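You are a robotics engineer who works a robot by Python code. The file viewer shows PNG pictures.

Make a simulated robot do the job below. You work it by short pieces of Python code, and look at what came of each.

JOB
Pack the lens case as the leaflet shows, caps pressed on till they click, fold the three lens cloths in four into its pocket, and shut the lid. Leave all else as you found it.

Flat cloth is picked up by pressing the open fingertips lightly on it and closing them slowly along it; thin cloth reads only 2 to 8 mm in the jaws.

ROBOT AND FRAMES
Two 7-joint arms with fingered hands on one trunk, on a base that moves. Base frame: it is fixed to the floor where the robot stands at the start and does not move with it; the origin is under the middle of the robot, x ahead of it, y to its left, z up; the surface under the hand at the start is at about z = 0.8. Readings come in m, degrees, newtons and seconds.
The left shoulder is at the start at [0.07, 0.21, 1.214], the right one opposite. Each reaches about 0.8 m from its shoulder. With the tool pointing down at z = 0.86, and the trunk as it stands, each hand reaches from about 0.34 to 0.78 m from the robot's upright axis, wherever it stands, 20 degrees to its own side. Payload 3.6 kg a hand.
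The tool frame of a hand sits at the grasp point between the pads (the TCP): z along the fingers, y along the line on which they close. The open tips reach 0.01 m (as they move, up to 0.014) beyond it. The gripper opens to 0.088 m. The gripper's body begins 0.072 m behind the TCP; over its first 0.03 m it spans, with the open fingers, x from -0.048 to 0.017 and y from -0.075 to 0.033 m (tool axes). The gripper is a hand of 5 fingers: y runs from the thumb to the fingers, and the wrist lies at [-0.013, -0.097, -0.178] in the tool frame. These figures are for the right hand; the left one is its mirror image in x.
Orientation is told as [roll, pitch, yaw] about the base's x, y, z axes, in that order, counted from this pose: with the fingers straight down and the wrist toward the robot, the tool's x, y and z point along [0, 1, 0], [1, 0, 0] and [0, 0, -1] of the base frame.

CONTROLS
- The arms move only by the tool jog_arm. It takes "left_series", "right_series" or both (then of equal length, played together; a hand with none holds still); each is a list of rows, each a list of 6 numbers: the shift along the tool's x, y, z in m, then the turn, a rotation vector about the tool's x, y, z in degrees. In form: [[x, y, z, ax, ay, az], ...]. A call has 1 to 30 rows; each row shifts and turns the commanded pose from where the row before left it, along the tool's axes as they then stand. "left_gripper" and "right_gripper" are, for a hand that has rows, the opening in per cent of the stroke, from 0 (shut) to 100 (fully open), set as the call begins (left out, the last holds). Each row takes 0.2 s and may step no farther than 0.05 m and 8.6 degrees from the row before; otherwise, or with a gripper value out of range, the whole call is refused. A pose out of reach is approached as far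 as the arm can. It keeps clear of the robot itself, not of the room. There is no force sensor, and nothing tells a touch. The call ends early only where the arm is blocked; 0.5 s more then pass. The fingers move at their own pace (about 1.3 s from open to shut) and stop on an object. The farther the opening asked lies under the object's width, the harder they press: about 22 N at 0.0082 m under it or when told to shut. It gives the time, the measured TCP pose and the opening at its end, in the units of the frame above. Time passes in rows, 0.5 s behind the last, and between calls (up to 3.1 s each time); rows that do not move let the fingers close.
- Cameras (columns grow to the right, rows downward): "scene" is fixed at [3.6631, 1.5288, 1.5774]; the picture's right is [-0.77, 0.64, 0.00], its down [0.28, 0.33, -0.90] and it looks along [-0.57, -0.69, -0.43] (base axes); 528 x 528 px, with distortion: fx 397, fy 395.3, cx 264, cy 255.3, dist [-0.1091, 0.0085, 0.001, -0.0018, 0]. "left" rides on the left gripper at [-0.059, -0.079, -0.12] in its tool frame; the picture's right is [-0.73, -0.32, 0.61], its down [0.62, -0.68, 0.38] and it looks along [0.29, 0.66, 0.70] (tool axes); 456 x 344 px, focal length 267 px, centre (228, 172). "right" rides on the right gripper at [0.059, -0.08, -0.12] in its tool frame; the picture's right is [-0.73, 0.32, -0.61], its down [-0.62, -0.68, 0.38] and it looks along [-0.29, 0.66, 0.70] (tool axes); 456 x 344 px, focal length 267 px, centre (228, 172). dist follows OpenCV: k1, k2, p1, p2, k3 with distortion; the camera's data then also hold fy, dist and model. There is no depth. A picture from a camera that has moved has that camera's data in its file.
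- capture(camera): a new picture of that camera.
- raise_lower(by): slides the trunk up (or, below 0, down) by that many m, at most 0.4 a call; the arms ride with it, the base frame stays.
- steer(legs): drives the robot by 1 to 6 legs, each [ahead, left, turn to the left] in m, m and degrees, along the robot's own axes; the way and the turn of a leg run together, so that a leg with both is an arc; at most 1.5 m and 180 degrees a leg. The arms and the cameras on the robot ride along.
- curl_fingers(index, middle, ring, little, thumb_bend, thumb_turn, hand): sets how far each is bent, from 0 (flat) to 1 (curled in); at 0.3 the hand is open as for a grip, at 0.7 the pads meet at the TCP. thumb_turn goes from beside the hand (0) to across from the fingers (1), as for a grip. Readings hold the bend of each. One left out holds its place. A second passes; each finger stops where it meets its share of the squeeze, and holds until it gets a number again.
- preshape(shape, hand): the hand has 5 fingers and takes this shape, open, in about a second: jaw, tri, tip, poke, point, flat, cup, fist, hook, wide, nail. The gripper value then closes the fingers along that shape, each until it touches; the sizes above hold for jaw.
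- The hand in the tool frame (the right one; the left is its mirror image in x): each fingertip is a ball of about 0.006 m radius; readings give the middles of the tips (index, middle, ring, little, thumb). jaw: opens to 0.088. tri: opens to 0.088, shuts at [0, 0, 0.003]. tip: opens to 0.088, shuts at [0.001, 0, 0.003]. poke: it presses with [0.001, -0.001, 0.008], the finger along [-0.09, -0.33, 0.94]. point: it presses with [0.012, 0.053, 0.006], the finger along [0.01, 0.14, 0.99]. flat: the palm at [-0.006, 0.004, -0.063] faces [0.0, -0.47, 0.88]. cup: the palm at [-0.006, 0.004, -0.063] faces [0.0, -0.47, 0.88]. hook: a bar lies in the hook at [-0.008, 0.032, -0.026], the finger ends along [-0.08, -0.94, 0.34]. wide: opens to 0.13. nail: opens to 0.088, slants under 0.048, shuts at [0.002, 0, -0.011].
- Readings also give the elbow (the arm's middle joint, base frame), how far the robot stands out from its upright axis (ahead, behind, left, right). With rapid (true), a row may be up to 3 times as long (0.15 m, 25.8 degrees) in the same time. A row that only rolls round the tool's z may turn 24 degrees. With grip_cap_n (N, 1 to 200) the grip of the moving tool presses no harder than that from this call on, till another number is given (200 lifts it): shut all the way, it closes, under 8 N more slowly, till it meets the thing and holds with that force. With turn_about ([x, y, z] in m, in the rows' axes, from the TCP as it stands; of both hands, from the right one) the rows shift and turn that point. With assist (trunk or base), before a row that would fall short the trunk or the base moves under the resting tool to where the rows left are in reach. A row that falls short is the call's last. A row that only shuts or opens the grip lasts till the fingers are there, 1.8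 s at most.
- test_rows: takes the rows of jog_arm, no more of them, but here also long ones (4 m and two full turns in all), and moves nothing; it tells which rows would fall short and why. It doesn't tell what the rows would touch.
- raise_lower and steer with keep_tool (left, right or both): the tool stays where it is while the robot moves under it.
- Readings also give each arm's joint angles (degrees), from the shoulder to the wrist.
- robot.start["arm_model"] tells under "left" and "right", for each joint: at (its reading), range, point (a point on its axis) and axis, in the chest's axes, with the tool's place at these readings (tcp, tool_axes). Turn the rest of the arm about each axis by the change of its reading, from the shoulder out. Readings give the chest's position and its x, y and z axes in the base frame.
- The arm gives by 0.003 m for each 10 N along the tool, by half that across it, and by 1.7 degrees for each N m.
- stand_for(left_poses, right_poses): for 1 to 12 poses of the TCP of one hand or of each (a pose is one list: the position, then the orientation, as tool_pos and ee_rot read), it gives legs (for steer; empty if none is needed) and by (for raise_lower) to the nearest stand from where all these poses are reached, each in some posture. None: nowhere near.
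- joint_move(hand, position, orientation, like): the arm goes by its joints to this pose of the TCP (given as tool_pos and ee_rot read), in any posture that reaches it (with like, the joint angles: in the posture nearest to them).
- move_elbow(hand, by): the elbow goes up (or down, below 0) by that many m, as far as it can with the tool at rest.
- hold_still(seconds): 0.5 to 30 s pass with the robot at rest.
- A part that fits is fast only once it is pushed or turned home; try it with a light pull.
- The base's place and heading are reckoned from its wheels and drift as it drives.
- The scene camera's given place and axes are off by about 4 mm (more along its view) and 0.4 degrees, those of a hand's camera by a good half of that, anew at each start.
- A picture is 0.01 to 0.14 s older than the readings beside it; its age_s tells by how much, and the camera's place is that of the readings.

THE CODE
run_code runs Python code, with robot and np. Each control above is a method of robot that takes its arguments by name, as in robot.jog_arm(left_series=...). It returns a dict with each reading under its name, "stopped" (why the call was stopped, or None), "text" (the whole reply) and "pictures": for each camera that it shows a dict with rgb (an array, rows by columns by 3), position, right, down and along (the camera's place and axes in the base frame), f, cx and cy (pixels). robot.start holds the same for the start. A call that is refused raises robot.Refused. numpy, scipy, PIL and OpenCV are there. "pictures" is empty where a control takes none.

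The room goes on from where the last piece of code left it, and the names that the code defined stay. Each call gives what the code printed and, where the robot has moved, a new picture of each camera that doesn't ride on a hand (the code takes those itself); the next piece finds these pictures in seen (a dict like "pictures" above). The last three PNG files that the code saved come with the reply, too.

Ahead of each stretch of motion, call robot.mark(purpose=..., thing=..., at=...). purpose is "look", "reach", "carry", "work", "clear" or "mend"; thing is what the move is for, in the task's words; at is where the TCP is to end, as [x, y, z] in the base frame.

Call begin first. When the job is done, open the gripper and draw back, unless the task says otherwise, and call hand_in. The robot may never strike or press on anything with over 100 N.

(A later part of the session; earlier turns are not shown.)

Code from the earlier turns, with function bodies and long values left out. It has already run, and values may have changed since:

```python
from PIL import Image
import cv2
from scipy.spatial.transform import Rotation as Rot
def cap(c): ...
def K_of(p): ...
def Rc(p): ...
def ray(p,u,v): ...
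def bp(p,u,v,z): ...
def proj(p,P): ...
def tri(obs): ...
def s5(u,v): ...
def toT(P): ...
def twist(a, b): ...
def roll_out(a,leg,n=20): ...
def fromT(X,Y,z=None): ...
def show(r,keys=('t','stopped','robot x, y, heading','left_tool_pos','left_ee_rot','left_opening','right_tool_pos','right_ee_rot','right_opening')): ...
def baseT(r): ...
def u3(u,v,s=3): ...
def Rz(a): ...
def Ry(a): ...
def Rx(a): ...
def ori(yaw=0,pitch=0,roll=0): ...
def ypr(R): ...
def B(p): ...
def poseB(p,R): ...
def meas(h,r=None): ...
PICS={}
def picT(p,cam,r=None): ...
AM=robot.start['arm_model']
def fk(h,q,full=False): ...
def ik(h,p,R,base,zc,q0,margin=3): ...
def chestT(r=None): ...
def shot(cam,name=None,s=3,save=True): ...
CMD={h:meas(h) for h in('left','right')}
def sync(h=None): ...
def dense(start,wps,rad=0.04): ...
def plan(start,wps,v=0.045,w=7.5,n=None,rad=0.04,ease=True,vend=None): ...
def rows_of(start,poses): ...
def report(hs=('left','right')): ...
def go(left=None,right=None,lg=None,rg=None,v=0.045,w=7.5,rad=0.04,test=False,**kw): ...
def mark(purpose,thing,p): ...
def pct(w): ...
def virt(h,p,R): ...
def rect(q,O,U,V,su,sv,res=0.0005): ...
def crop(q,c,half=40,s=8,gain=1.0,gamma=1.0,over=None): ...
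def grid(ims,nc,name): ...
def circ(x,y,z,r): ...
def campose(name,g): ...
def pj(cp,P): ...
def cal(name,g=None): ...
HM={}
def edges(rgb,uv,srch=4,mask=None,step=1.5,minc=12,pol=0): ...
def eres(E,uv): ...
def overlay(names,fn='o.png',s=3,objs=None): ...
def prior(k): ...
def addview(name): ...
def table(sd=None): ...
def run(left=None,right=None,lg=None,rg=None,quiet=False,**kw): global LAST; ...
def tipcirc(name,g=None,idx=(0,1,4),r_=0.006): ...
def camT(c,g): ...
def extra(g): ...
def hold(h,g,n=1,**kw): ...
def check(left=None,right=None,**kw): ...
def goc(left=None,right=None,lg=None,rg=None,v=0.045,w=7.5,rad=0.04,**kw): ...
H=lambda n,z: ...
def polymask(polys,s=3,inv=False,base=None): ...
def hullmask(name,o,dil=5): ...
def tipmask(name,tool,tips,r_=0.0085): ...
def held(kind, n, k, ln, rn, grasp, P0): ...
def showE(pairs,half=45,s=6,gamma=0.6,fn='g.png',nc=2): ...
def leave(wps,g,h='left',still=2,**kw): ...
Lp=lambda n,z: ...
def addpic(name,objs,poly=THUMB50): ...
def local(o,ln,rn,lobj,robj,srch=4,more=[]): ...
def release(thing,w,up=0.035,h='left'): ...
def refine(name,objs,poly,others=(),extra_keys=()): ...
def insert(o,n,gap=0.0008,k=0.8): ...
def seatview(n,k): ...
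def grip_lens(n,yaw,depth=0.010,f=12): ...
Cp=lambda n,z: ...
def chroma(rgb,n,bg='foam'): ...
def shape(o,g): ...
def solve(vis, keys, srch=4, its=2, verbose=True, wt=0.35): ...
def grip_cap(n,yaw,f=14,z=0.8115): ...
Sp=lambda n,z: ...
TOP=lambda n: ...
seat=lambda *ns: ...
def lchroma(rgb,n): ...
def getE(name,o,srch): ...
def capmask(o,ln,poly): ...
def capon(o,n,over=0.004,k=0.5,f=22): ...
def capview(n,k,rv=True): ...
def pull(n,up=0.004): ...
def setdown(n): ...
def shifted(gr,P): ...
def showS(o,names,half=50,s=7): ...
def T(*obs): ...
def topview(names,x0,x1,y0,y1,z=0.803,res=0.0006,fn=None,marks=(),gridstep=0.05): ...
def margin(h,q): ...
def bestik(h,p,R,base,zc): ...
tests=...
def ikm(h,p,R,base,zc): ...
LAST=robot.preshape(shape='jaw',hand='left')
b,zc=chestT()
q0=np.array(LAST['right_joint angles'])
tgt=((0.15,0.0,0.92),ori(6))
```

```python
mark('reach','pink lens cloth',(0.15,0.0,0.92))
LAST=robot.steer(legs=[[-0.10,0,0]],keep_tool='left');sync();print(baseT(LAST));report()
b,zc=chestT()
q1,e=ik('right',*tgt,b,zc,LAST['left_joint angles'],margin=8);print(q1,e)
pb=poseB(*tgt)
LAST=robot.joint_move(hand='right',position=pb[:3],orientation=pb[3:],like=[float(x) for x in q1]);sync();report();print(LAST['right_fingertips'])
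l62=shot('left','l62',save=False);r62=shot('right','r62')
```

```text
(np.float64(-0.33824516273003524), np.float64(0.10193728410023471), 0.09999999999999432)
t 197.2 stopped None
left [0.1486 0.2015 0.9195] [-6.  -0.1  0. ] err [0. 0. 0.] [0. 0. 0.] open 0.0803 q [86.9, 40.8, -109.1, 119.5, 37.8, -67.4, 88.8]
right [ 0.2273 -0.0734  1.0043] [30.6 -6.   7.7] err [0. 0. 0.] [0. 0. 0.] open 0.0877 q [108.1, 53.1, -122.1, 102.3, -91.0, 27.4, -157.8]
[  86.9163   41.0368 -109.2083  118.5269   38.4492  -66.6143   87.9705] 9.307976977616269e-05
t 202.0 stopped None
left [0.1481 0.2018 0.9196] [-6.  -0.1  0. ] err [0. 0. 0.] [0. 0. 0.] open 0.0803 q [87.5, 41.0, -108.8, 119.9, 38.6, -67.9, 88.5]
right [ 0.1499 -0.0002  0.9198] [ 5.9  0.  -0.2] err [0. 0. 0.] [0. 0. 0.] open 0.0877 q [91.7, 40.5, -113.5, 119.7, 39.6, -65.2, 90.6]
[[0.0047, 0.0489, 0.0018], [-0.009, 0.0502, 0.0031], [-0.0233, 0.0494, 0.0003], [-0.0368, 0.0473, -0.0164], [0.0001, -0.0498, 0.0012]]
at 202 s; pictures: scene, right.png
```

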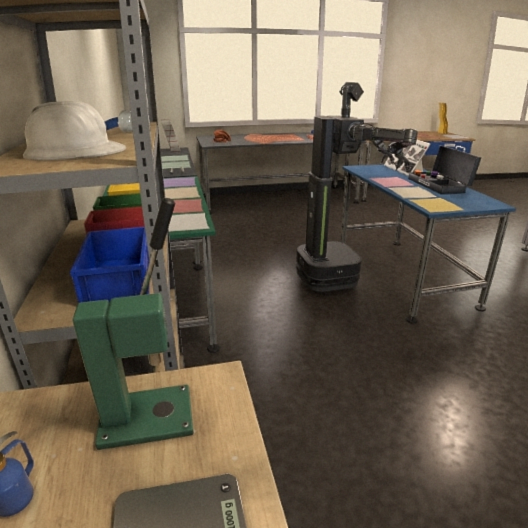

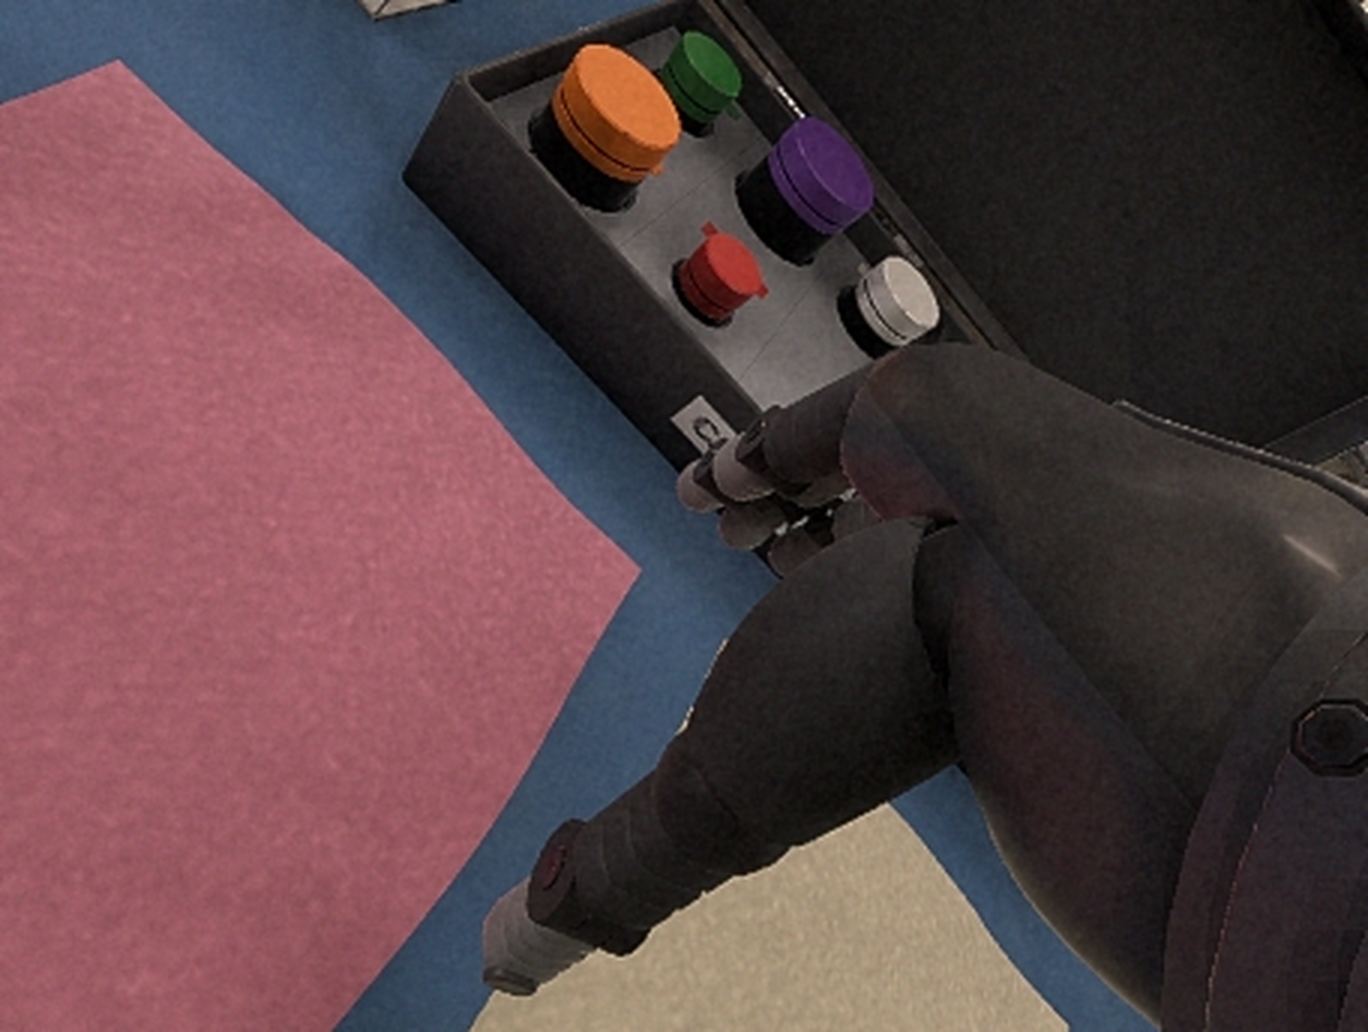

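```python
def clothmask(rgb,n):
    a=cv2.GaussianBlur(rgb,(0,0),0.7).astype(float);R_,G_,B_=a[...,0],a[...,1],a[...,2];s=a.sum(2)+20
    r_,g_,b_=R_/s,G_/s,B_/s
    if n=='pink': return (r_>0.385)&(g_<0.30)&(np.abs(g_-b_)<0.06)&(s>140)
    if n=='cream': return (r_-b_>0.055)&(r_-b_<0.17)&(g_-b_>0.03)&(s>230)
    if n=='yellow': return (r_-b_>0.2)&(g_-b_>0.15)
def corner(name,uv,n,half=9):
    m=clothmask(PICS[name]['rgb'],n).astype(np.float32);g=cv2.GaussianBlur(m,(0,0),0.7)
    c=cv2.cornerSubPix(g,np.array([[uv]],np.float32),(half,half),(1,1),(3,40,0.01))[0,0];return c
for k,P in dict(FL=(0.263,0.224,0.803),FR=(0.261,-0.023,0.803)).items():
    obs=[]
    for nm in('l62','r62'):
        c=corner(nm,proj(cal(nm),P)[0],'pink');obs.append((cal(nm),*c))
    print(k,tri(obs))
print('case corner',T(('r62',403,177),('l61',777,358)),bp(cal('l7'),*u3(1118,235),0.802),bp(cal('r62'),*u3(403,177),0.802))
print('caps',bp(cal('r62'),*u3(628,98),0.871),Sp('orange',0),bp(cal('r62'),*u3(909,297),0.866),Sp('white',0))
topview(['r62','l62'],-0.0,0.36,-0.12,0.3,res=0.0005,fn='top.png');
```

```text
FL (array([0.2608, 0.2227, 0.803 ]), [array([0.1, 0.1]), array([ 0.1, -0.1])])
FR (array([ 0.261 , -0.0228,  0.801 ]), [array([0.3, 0.2]), array([ 0.2, -0.3])])
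case corner (array([0.3171, 0.1487, 0.8058]), np.float64(0.2)) [0.3223 0.1502 0.802 ] [0.3216 0.1504 0.802 ]
caps [0.3728 0.1093 0.871 ] (0.3740130774769525, 0.1080497149906015, 0) [ 0.4641 -0.0436  0.866 ] (0.47015481316149316, -0.04349473280805973, 0)
at 202 s; pictures: top.png
```

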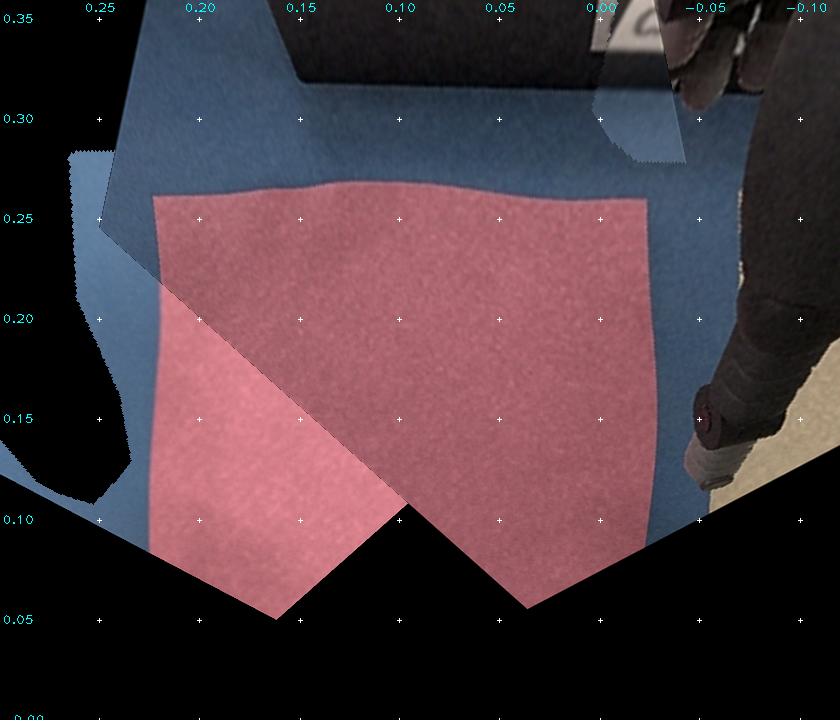

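```python
mark('reach','pink lens cloth',(0.139,0.196,0.810))
sync()
OL,OR=ori(-2,-0.8),ori(2,-0.8)
goc(left=[((0.139,0.196,0.85),OL,0.02),((0.139,0.196,0.822),OL)],right=[((0.139,0.003,0.85),OR,0.02),((0.139,0.003,0.822),OR)],lg=pct(0.05),rg=pct(0.05),v=0.03)
print(LAST['left_fingertips'],LAST['right_fingertips'])
sync()
go(left=[((0.139,0.196,0.8098),OL)],right=[((0.139,0.003,0.8098),OR)],v=0.006)
print(LAST['left_fingertips'],LAST['right_fingertips'])
def both(k,gamma=0.8):
    a=shot('left',f'l{k}',save=False);b=shot('right',f'r{k}',save=False)
    ims=[np.array(Image.fromarray((255*(x['rgb']/255.)**gamma).astype(np.uint8)).resize((912,688),Image.LANCZOS)) for x in(a,b)]
    grid(ims,2,'g.png')
both(63)
```

```text
t 203.9 stopped None
left [0.1392 0.1957 0.8219] [-2.2 -1.  -0.1] err [ 0.2 -0.3 -0.1] [-0.11 -0.2  -0.2 ] open 0.0501 q [74.0, 35.2, -113.0, 110.5, 22.5, -65.9, 99.2]
right [0.1383 0.0034 0.8219] [ 2.4 -0.6  0.1] err [-0.7  0.4 -0.1] [0.09 0.2  0.4 ] open 0.0499 q [77.5, 35.3, -117.2, 110.9, 23.4, -63.9, 101.5]
[[-0.0049, 0.0305, 0.0035], [0.0087, 0.031, 0.0028], [0.0226, 0.0317, -0.0005], [0.0366, 0.033, -0.0097], [0.0007, -0.0305, 0.0033]] [[0.0047, 0.0306, 0.0034], [-0.0084, 0.0308, 0.0025], [-0.0229, 0.0306, -0.0001], [-0.0364, 0.0334, -0.0108], [-0.0005, -0.0309, 0.0033]]
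t 205.4 stopped None
left [0.1393 0.1968 0.8104] [-1.7 -0.9 -0.1] err [0.3 0.8 0.6] [-0.1 -0.1  0.3] open 0.0501 q [72.4, 34.7, -113.0, 108.8, 21.3, -65.3, 99.8]
right [0.1394 0.0032 0.8108] [ 1.8 -0.9 -0.1] err [0.4 0.2 1. ] [-0.1 -0.1 -0.2] open 0.0503 q [75.7, 34.6, -117.2, 109.2, 21.7, -63.7, 102.4]
[[-0.0049, 0.0305, 0.0035], [0.0087, 0.031, 0.0028], [0.0226, 0.0317, -0.0005], [0.0366, 0.033, -0.0097], [0.0007, -0.0305, 0.0033]] [[0.0047, 0.0306, 0.0034], [-0.0084, 0.0308, 0.0025], [-0.0229, 0.0306, -0.0001], [-0.0364, 0.0334, -0.0108], [-0.0005, -0.0309, 0.0033]]
at 205 s; pictures: scene, g.png
```

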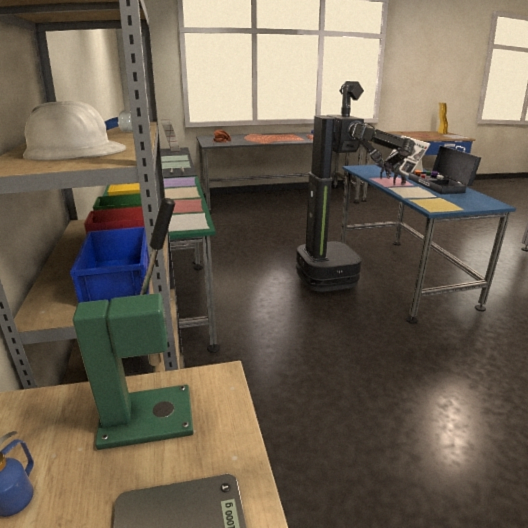

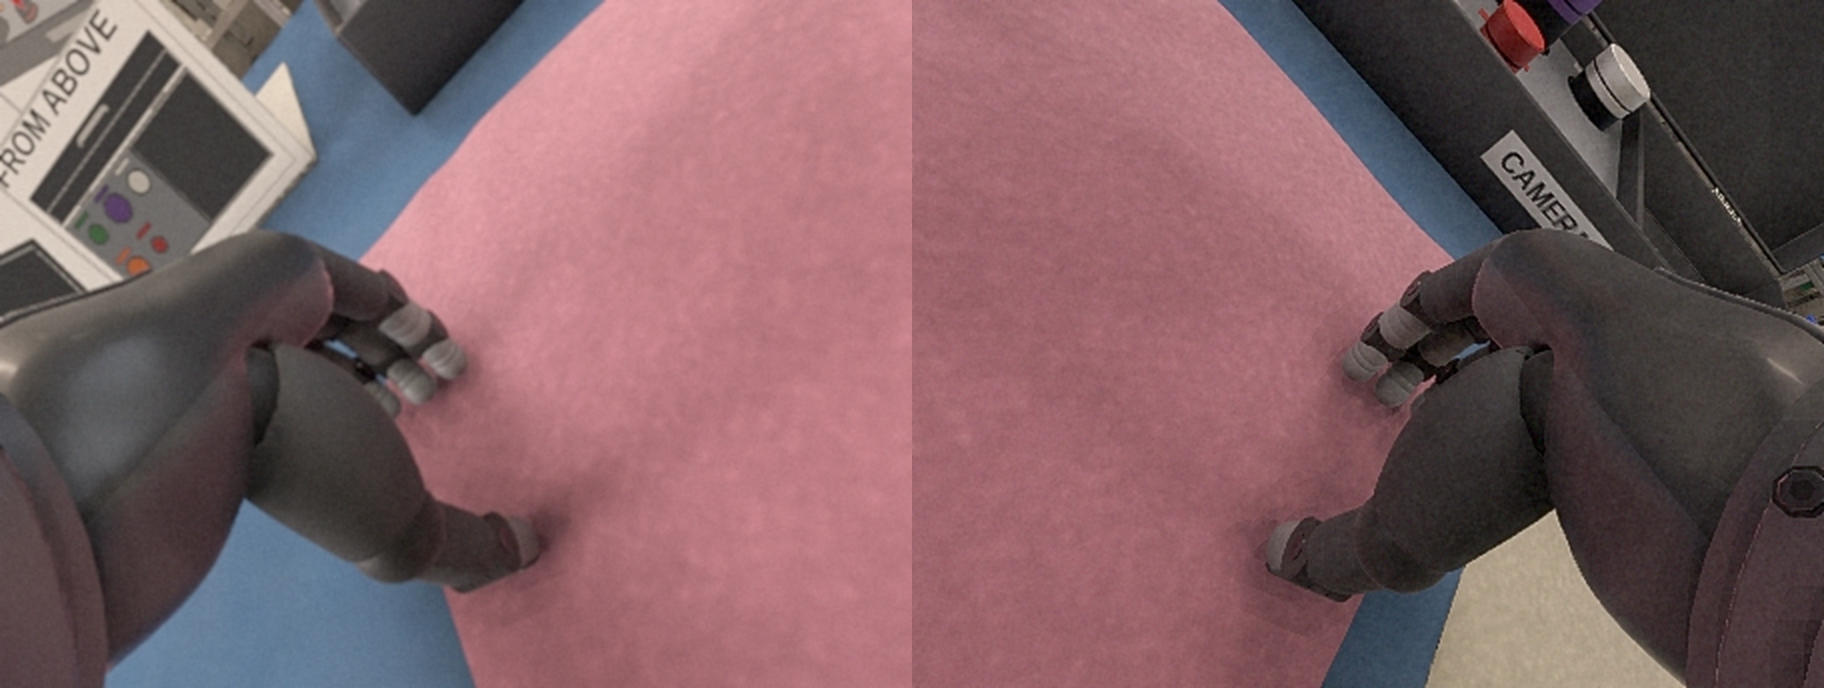

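```python
dz=np.array([0,0,0.0012])
pl=(CMD['left'][0]-dz,CMD['left'][1]);pr=(CMD['right'][0]-dz,CMD['right'][1])
run(left=[pl],right=[pr])
run(left=[pl]*3,right=[pr]*3,lg=0,rg=0,grip_cap_n=7)
print(LAST['left_fingertips'],LAST['right_fingertips'])
both(64)
```

```text
t 206.0 stopped None
left [0.1391 0.1962 0.8102] [-1.7 -0.8 -0.1] err [0.1 0.2 1.6] [-0.1  0.   0.3] open 0.0498 q [72.4, 34.6, -113.0, 108.6, 21.4, -65.3, 99.7]
right [0.1392 0.0034 0.8106] [ 1.8 -0.8 -0.1] err [0.2 0.4 2. ] [-0.1 -0.  -0.2] open 0.0501 q [75.7, 34.5, -117.1, 109.0, 21.9, -63.7, 102.3]
t 207.8 stopped None
left [0.1395 0.1965 0.8105] [-1.7 -0.8  0. ] err [0.5 0.5 1.9] [-0.  -0.   0.3] open 0.0216 q [72.4, 34.5, -112.9, 108.4, 21.7, -65.2, 99.5]
right [0.138  0.0037 0.8113] [ 1.8 -0.7 -0.1] err [-1.   0.7  2.7] [-0.1  0.1 -0.2] open 0.0078 q [75.8, 34.5, -117.1, 109.2, 22.2, -63.7, 102.2]
[[-0.0066, 0.0047, 0.0043], [0.0093, 0.0157, 0.0033], [0.0228, 0.0064, 0.0008], [0.0365, 0.0052, -0.0106], [-0.0007, -0.029, 0.0027]] [[0.0049, 0.0031, 0.0039], [-0.0085, 0.005, 0.0041], [-0.0232, 0.0055, 0.0007], [-0.0357, 0.0068, -0.0104], [-0.0004, -0.0251, 0.0039]]
at 208 s; pictures: scene, g.png
```

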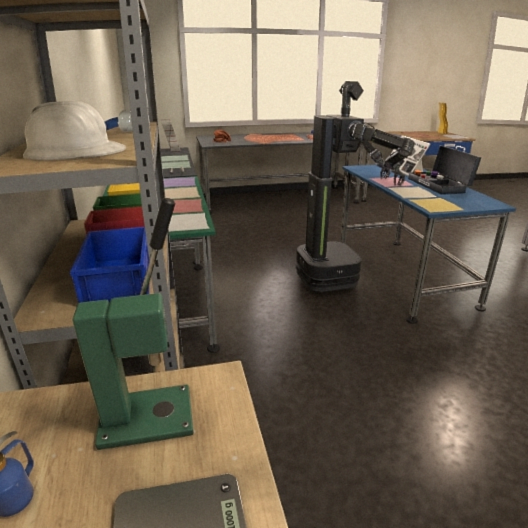

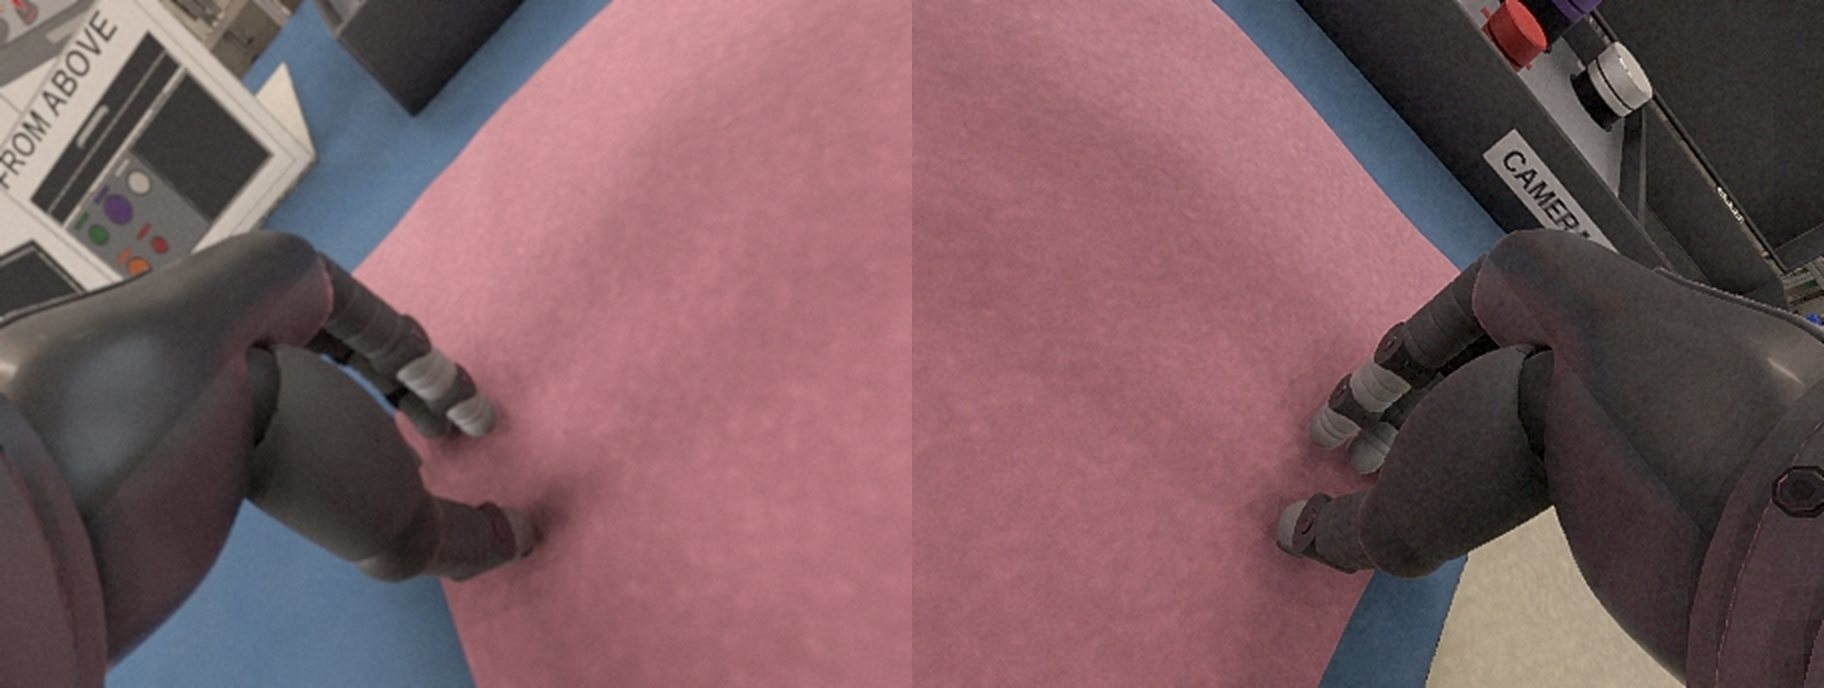

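```python
def flow(a,b,z=0.803):
    ga,gb=[cv2.cvtColor(PICS[x]['rgb'],cv2.COLOR_RGB2GRAY).astype(np.float32) for x in(a,b)]
    hp=lambda g:cv2.GaussianBlur(g,(0,0),1.0)-cv2.GaussianBlur(g,(0,0),4)
    ga,gb=hp(ga),hp(gb);out=[]
    for v in range(40,320,40):
        for u in range(40,430,40):
            if HM[PICS[a]['cam']][v-16:v+16,u-16:u+16].any(): continue
            t=ga[v-16:v+16,u-16:u+16];v0,u0=max(0,v-56),max(0,u-56)
            m=cv2.matchTemplate(gb[v0:v+56,u0:u+56],t,cv2.TM_CCOEFF_NORMED);_,mx,_,loc=cv2.minMaxLoc(m)
            if mx>0.55:
                A=bp(cal(a),u,v,z);B_=bp(cal(b),loc[0]+u0+16,loc[1]+v0+16,z);out.append([*(A[:2]*1000).round(),*((B_-A)[:2]*1000).round(1),round(mx,2)])
    return np.array(out)
print(flow('r63','r64'));print(flow('l63','l64'))
grid([crop(PICS[n],c,70,5,gamma=1.3,gain=1.2) for n,c in(('l63',(240,225)),('l64',(240,225)),('r63',(215,225)),('r64',(215,225)))],2,'g.png')
```

```text
[[ 182.    128.     -2.1     0.2     0.66]
 [ 206.    117.     -2.5     0.2     0.65]
 [ 237.    105.     -2.3    -0.2     0.82]
 [ 279.     87.     -2.7    18.2     0.9 ]
 [ 337.     63.     -0.1   -25.3     0.94]
 [ 422.     28.     -0.7     4.1     0.92]
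 [ 563.    -31.     -0.9     0.8     0.98]
 [ 838.   -145.     -4.9     2.1     0.98]
 [ 179.     97.     -2.1     0.4     0.63]
 [ 204.     83.     -3.3    -0.      0.61]
 [ 237.     64.     -3.3    -0.5     0.92]
 [ 281.     39.      1.4    37.4     0.93]
 [ 343.      3.      0.6     0.5     0.98]
 [ 439.    -52.      0.3     0.6     0.98]
 [ 604.   -146.     -5.2     1.1     0.97]
 [ 955.   -349.     -2.6    -2.      0.96]
 [ 126.    103.      0.3     0.5     0.63]
 [ 156.     80.     -1.3     0.2     0.65]
 [ 176.     65.     -2.7     0.2     0.61]
 [ 136.     65.     -0.7     0.6     0.64]
 [ 153.     49.     -1.3     0.2     0.64]
 [  97.     77.      1.7    -0.1     0.62]
 [ 132.     36.     -0.2     0.9     0.6 ]
 [  93.     54.      1.8     0.1     0.69]
 [  73.     55.      2.5     0.1     0.59]
 [  80.     44.      2.8     0.      0.57]
 [  88.     30.      2.8     0.4     0.59]]
[[2540.   1047.   -200.3   -68.3     0.96]
 [1029.    422.    -24.8    -7.9     0.98]
 [ 640.    261.     -9.7    -2.6     0.99]
 [ 461.    187.     -5.     -1.1     0.99]
 [ 359.    145.     -3.     -0.5     0.98]
 [ 293.    117.     -5.2     8.9     0.79]
 [ 246.     98.     -4.3    -1.3     0.96]
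 [ 212.     84.     -4.7     0.1     0.76]
 [ 185.     73.     -4.3     0.      0.76]
 [ 164.     64.     -3.      0.3     0.77]
 [1240.    711.    -47.9   -20.3     0.99]
 [ 701.    401.    -10.4    -4.8     0.98]
 [ 485.    278.     -5.     -2.1     0.99]
 [ 369.    211.     -2.9    -1.1     0.99]
 [ 296.    169.     -6.1    -1.8     0.93]
 [ 247.    141.     -5.3    -0.6     0.97]
 [ 210.    120.     -4.     -0.2     0.74]
 [ 183.    104.     -3.2     0.      0.76]
 [ 161.     92.     -2.6     0.2     0.79]
 [ 144.     82.     -2.1     0.2     0.83]
 [ 209.    160.     -3.3    -0.3     0.71]
 [ 181.    138.     -3.1    -0.5     0.81]
 [ 158.    121.     -2.5    -0.3     0.7 ]
 [ 141.    108.     -1.7     0.2     0.82]
 [ 126.     97.     -0.7     0.1     0.76]
 [ 155.    154.     -2.     -0.2     0.73]
 [ 137.    137.     -1.6    -0.1     0.79]
 [ 122.    123.     -0.9    -0.3     0.8 ]
 [ 110.    111.     -0.1    -0.3     0.76]
 [ 151.    189.    -22.3     0.5     0.67]
 [ 133.    167.     -1.6    -0.3     0.66]
 [ 118.    150.     -0.6    -0.1     0.85]
 [ 106.    135.     -0.2     0.3     0.79]
 [  96.    123.      0.2    -0.1     0.82]
 [ 114.    179.     -0.5    -0.2     0.56]
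 [ 102.    161.     -0.4    -0.1     0.78]
 [  92.    147.      0.2    -0.1     0.75]
 [  83.    135.      0.5    -0.3     0.8 ]
 [  87.    172.      0.     -0.4     0.81]
 [  79.    157.      0.3    -0.6     0.84]
 [  72.    145.      0.5    -0.3     0.78]]
at 208 s; pictures: g.png
```

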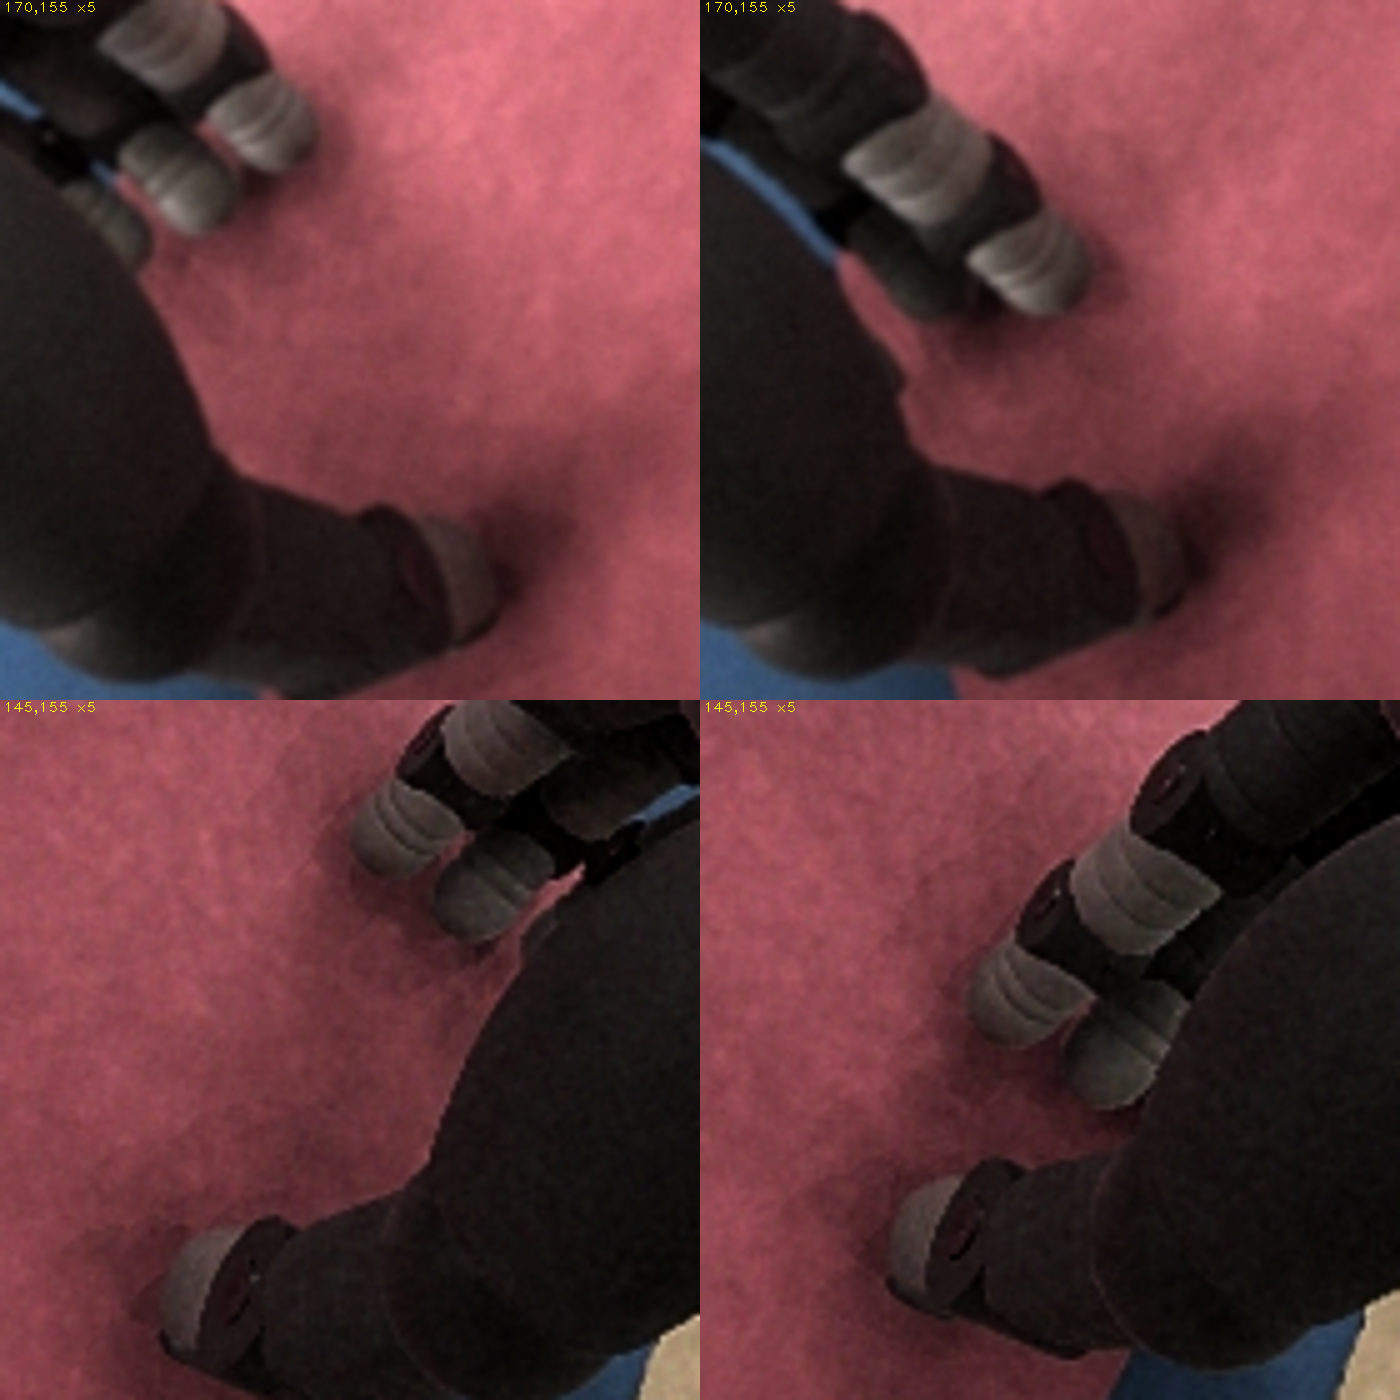

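```python
run(left=[pl]*4,right=[pr]*4,lg=0,rg=0,grip_cap_n=22)
print(LAST['left_fingertips'],LAST['right_fingertips'])
both(65)
def zoom2(k,half=80,s=5,fn='z.png'):
    grid([crop(PICS[n],c,half,s,gamma=1.1,gain=1.15) for n,c in((f'l{k}',(245,220)),(f'r{k}',(205,220)))],2,fn)
zoom2(65)
```

```text
t 210.2 stopped None
left [0.1391 0.1961 0.8099] [-1.8 -0.6 -0. ] err [0.1 0.1 1.3] [0.01 0.2  0.2 ] open 0.0 q [72.4, 34.4, -112.9, 108.3, 21.9, -65.2, 99.4]
right [0.1394 0.0038 0.8114] [ 1.9 -1.  -0.1] err [0.4 0.8 2.8] [-0.09 -0.2  -0.1 ] open 0.0 q [75.7, 34.4, -117.1, 109.1, 21.8, -63.7, 102.2]
[[-0.0047, -0.0035, 0.0021], [0.0096, -0.0011, 0.0022], [0.0225, -0.0023, 0.0001], [0.0361, 0.0008, -0.0101], [0.002, -0.0018, 0.0006]] [[0.0053, -0.0031, 0.0016], [-0.0094, -0.0021, 0.0034], [-0.0225, -0.0022, -0.0001], [-0.0351, 0.0002, -0.0105], [-0.0011, -0.0117, 0.002]]
at 210 s; pictures: scene, g.png, z.png
```

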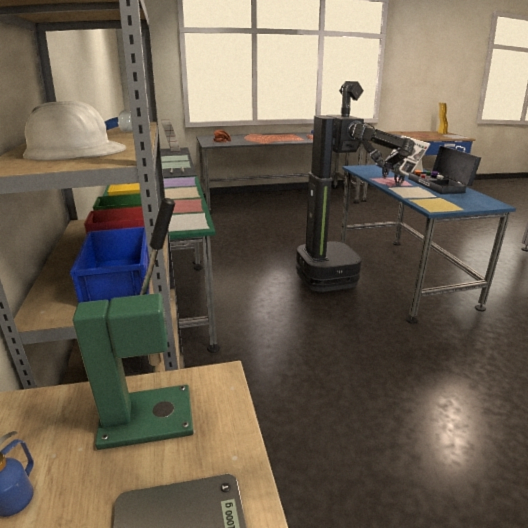

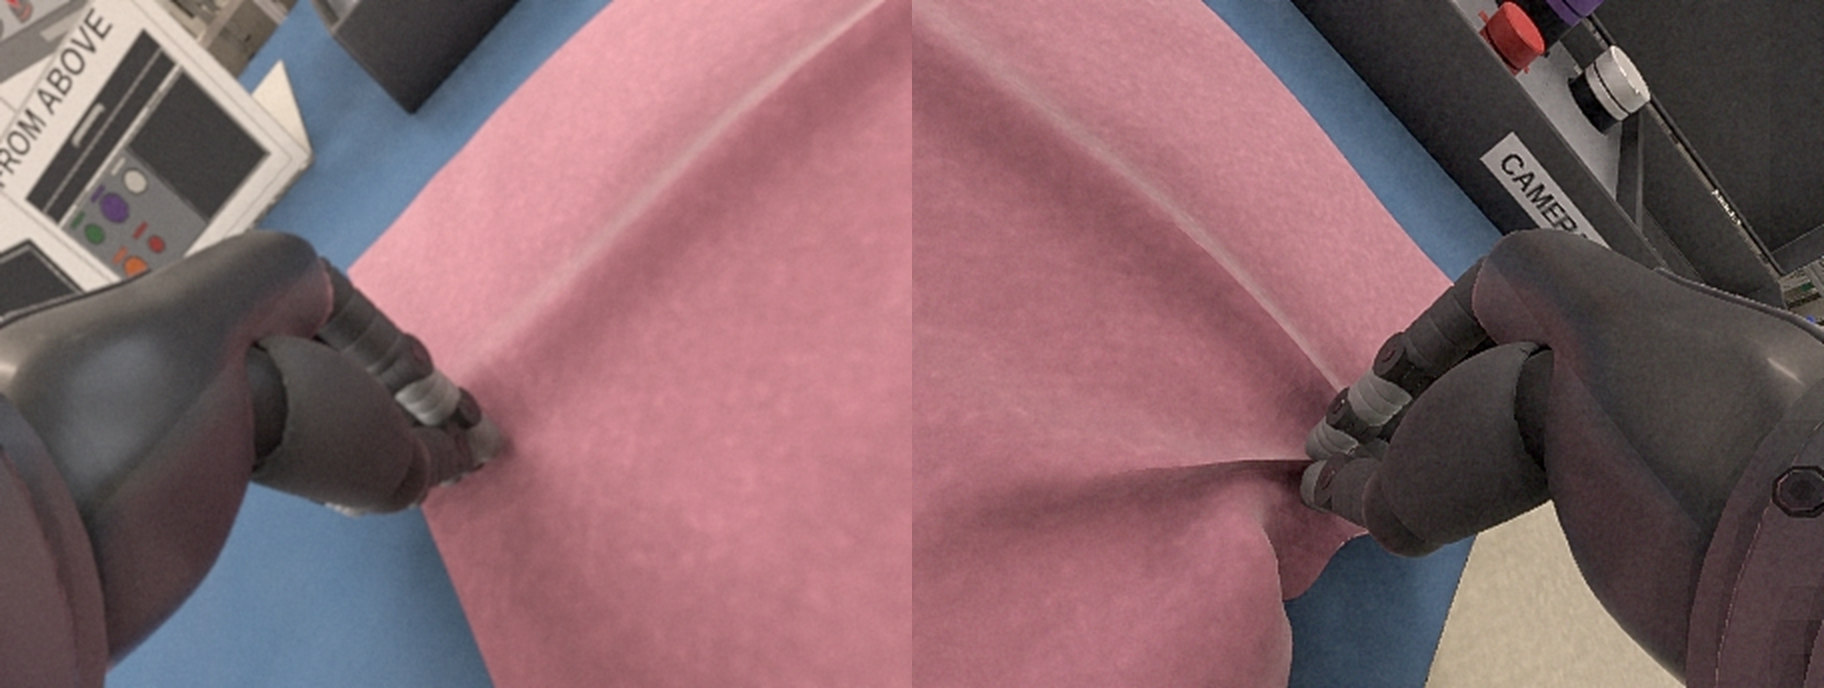

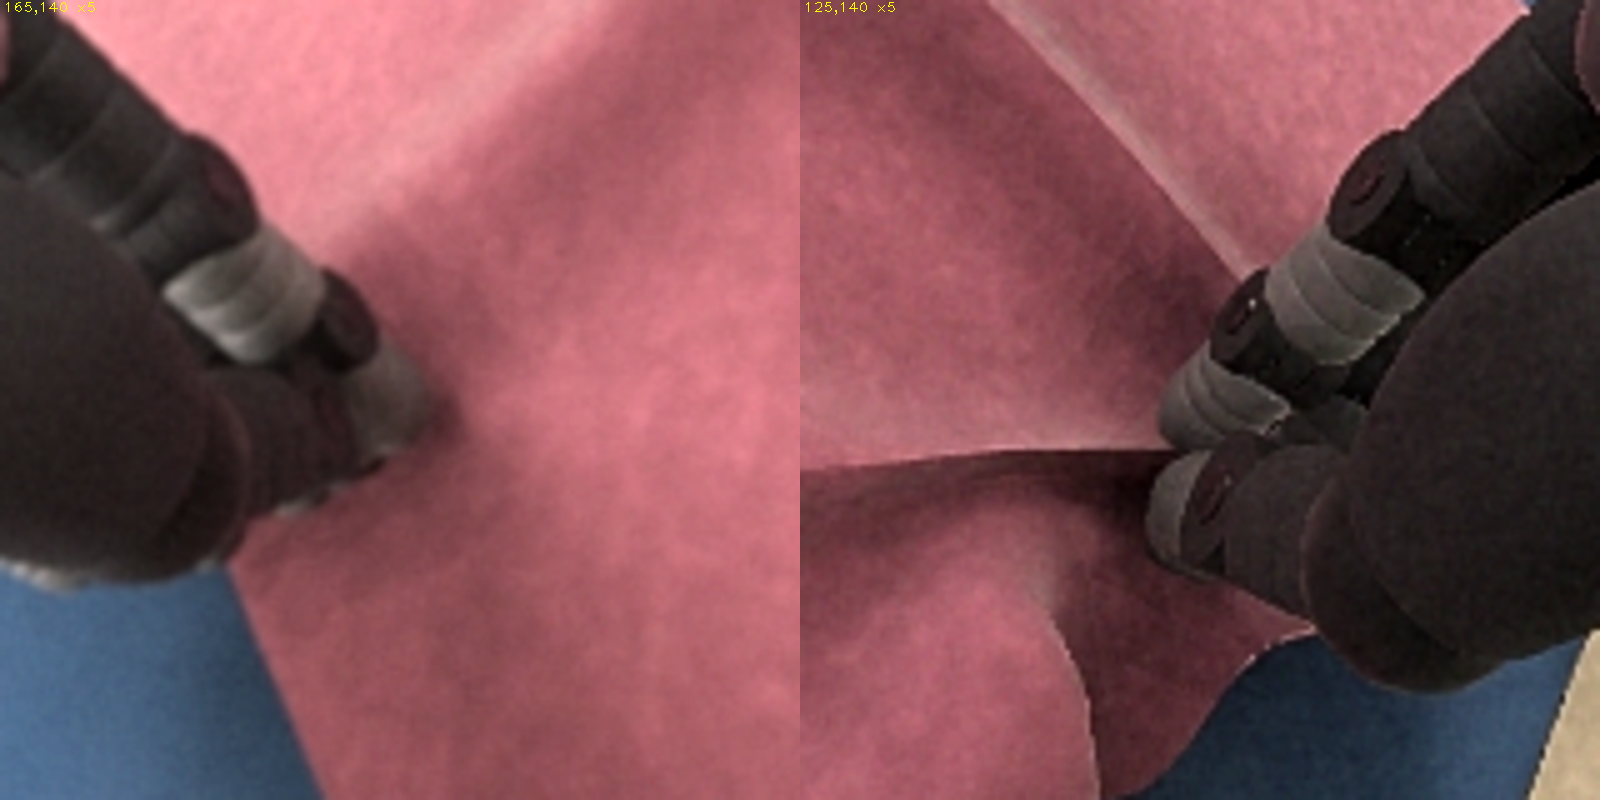

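```python
a=topview(['r65'],0.02,0.32,-0.08,0.26,res=0.0005);b=topview(['l65'],0.02,0.32,-0.08,0.26,res=0.0005)
grid([b,a],2,'top.png')
Image.fromarray(PICS['r65']['rgb']).resize((1368,1032),Image.LANCZOS).save('right.png')
sc=shot('scene',save=False);Image.fromarray(sc['rgb']).crop((360,150,450,210)).resize((1260,840),Image.LANCZOS).save('scene.png')
```

```text
at 212 s; pictures: top.png, right.png, scene.png
```

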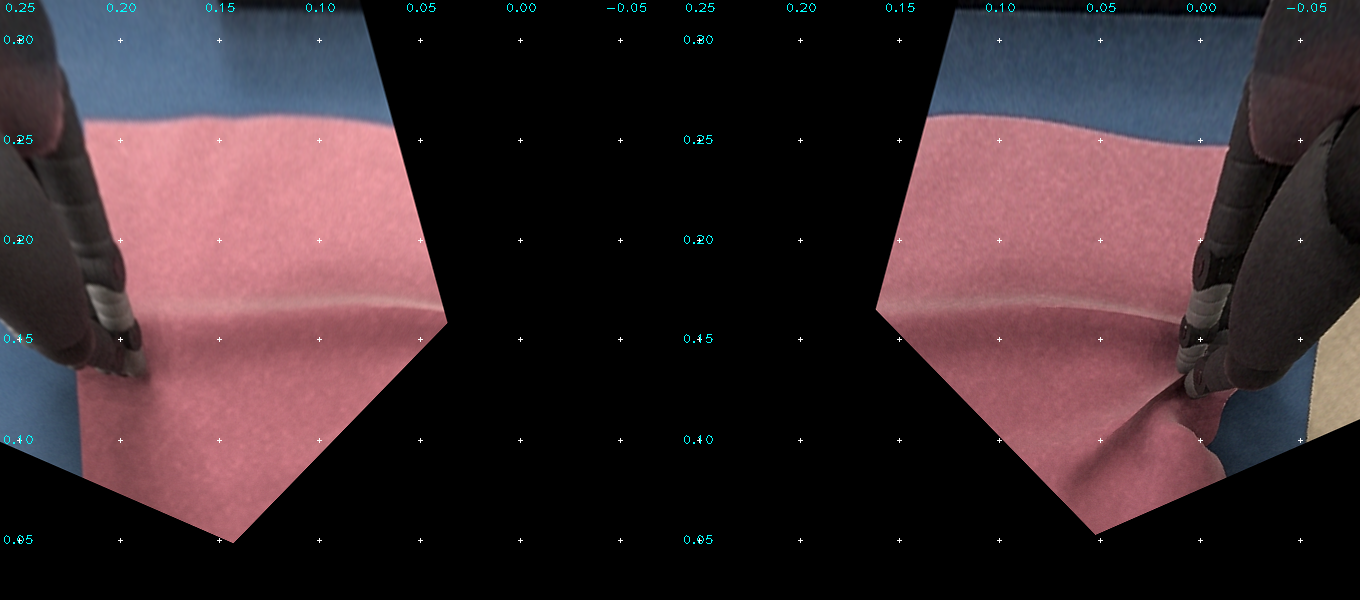

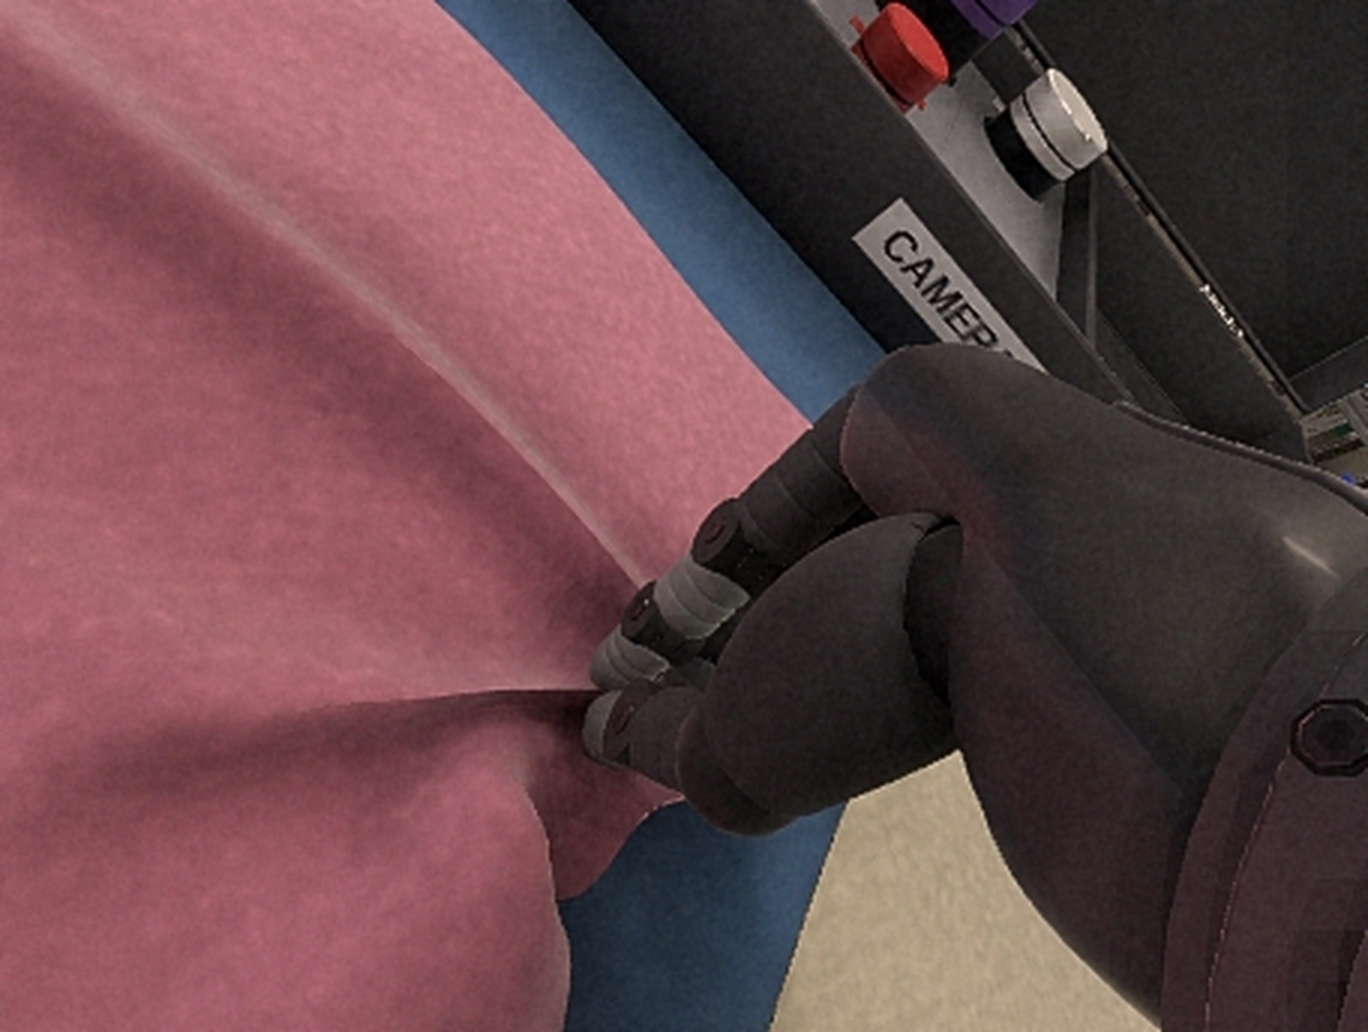

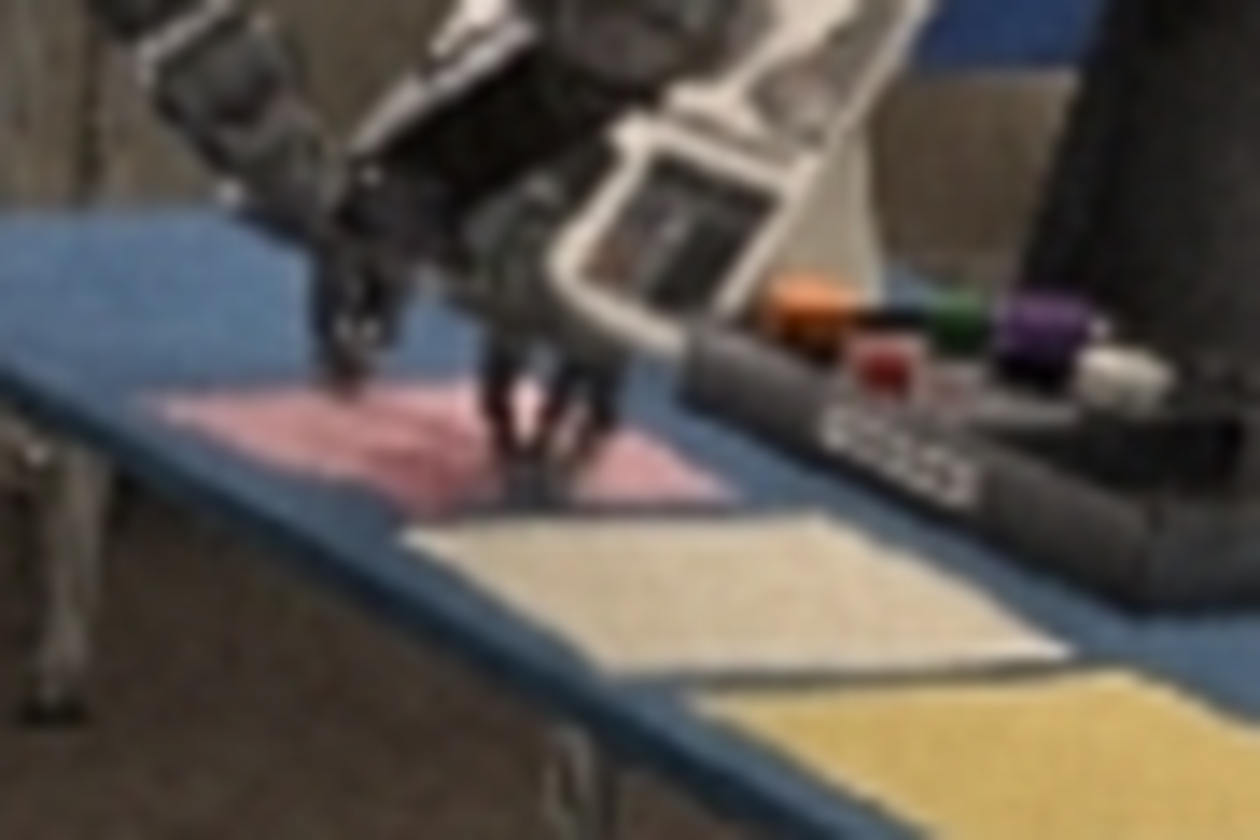

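```python
mark('mend','pink lens cloth',(0.143,0.193,0.81))
p,R=CMD['left']
OL=ori(-2,0.2)
run(left=[(p+[0,0,0.010],R),((0.143,0.193,0.824),OL)],quiet=True)
run(left=[CMD['left']]*3,lg=pct(0.064));print(LAST['left_fingertips'])
sync('left')
go(left=[((0.143,0.193,0.8085),OL)],v=0.007);print(LAST['left_fingertips'])
l66=shot('left','l66',save=False)
run(left=[CMD['left']]*3,lg=0,grip_cap_n=22);print(LAST['left_fingertips'])
both(67);grid([crop(PICS[n],(245,220),80,5,gamma=1.1,gain=1.15) for n in('l66','l67')],2,'z.png')
```

```text
Traceback (most recent call last):
  File "code83", line 6, in <module>
    run(left=[CMD['left']]*3,lg=pct(0.064));print(LAST['left_fingertips'])
    ~~~^^^^^^^^^^^^^^^^^^^^^^^^^^^^^^^^^^^^
  File "code17", line 11, in run
    args[h+'_series']=rows_of(CMD[h],ps[h][i0:i0+30])
                      ~~~~~~~^^^^^^^^^^^^^^^^^^^^^^^^
  File "code10", line 43, in rows_of
    out.append([*map(float,R.T@(q-p)),*map(float,Rot.from_matrix(R.T@S).as_rotvec(degrees=True))]);p,R=q,S
                                ~^~
TypeError: unsupported operand type(s) for -: 'tuple' and 'tuple'
at 214 s; pictures: scene
```

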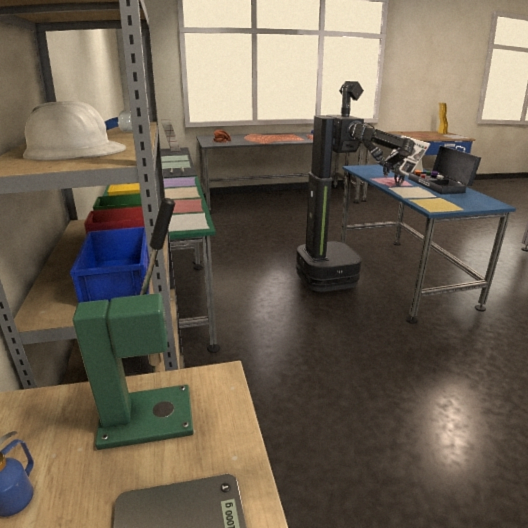

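```python
def rows_of(start,poses):
    p,R=np.array(start[0],float),start[1];out=[]
    for q,S in poses:
        q=np.array(q,float)
        out.append([*map(float,R.T@(q-p)),*map(float,Rot.from_matrix(R.T@S).as_rotvec(degrees=True))]);p,R=q,S
    return out
CMD['left']=(np.array(CMD['left'][0]),CMD['left'][1])
report();print(LAST['left_fingertips'],LAST['right_fingertips'])
both(66)
```

```text
t 213.5 stopped None
left [0.143  0.1934 0.8245] [-1.8  0.1  0.1] err [0.  0.4 0.5] [ 0.1 -0.1  0.2] open 0.0 q [74.2, 34.5, -111.8, 109.2, 25.2, -66.0, 97.5]
right [0.1395 0.0039 0.8115] [ 1.9 -1.  -0.1] err [0.5 0.9 2.9] [-0.09 -0.2  -0.1 ] open 0.0 q [75.8, 34.5, -117.1, 109.1, 21.8, -63.7, 102.2]
[[-0.0069, 0.0019, 0.0026], [0.0097, 0.0009, 0.0026], [0.0226, 0.0027, 0.0008], [0.0358, 0.0035, -0.0105], [0.0009, -0.0022, 0.0009]] [[0.0053, -0.0031, 0.0016], [-0.0094, -0.0021, 0.0034], [-0.0225, -0.0022, -0.0001], [-0.0351, 0.0002, -0.0105], [-0.0002, -0.012, 0.002]]
at 214 s; pictures: g.png
```

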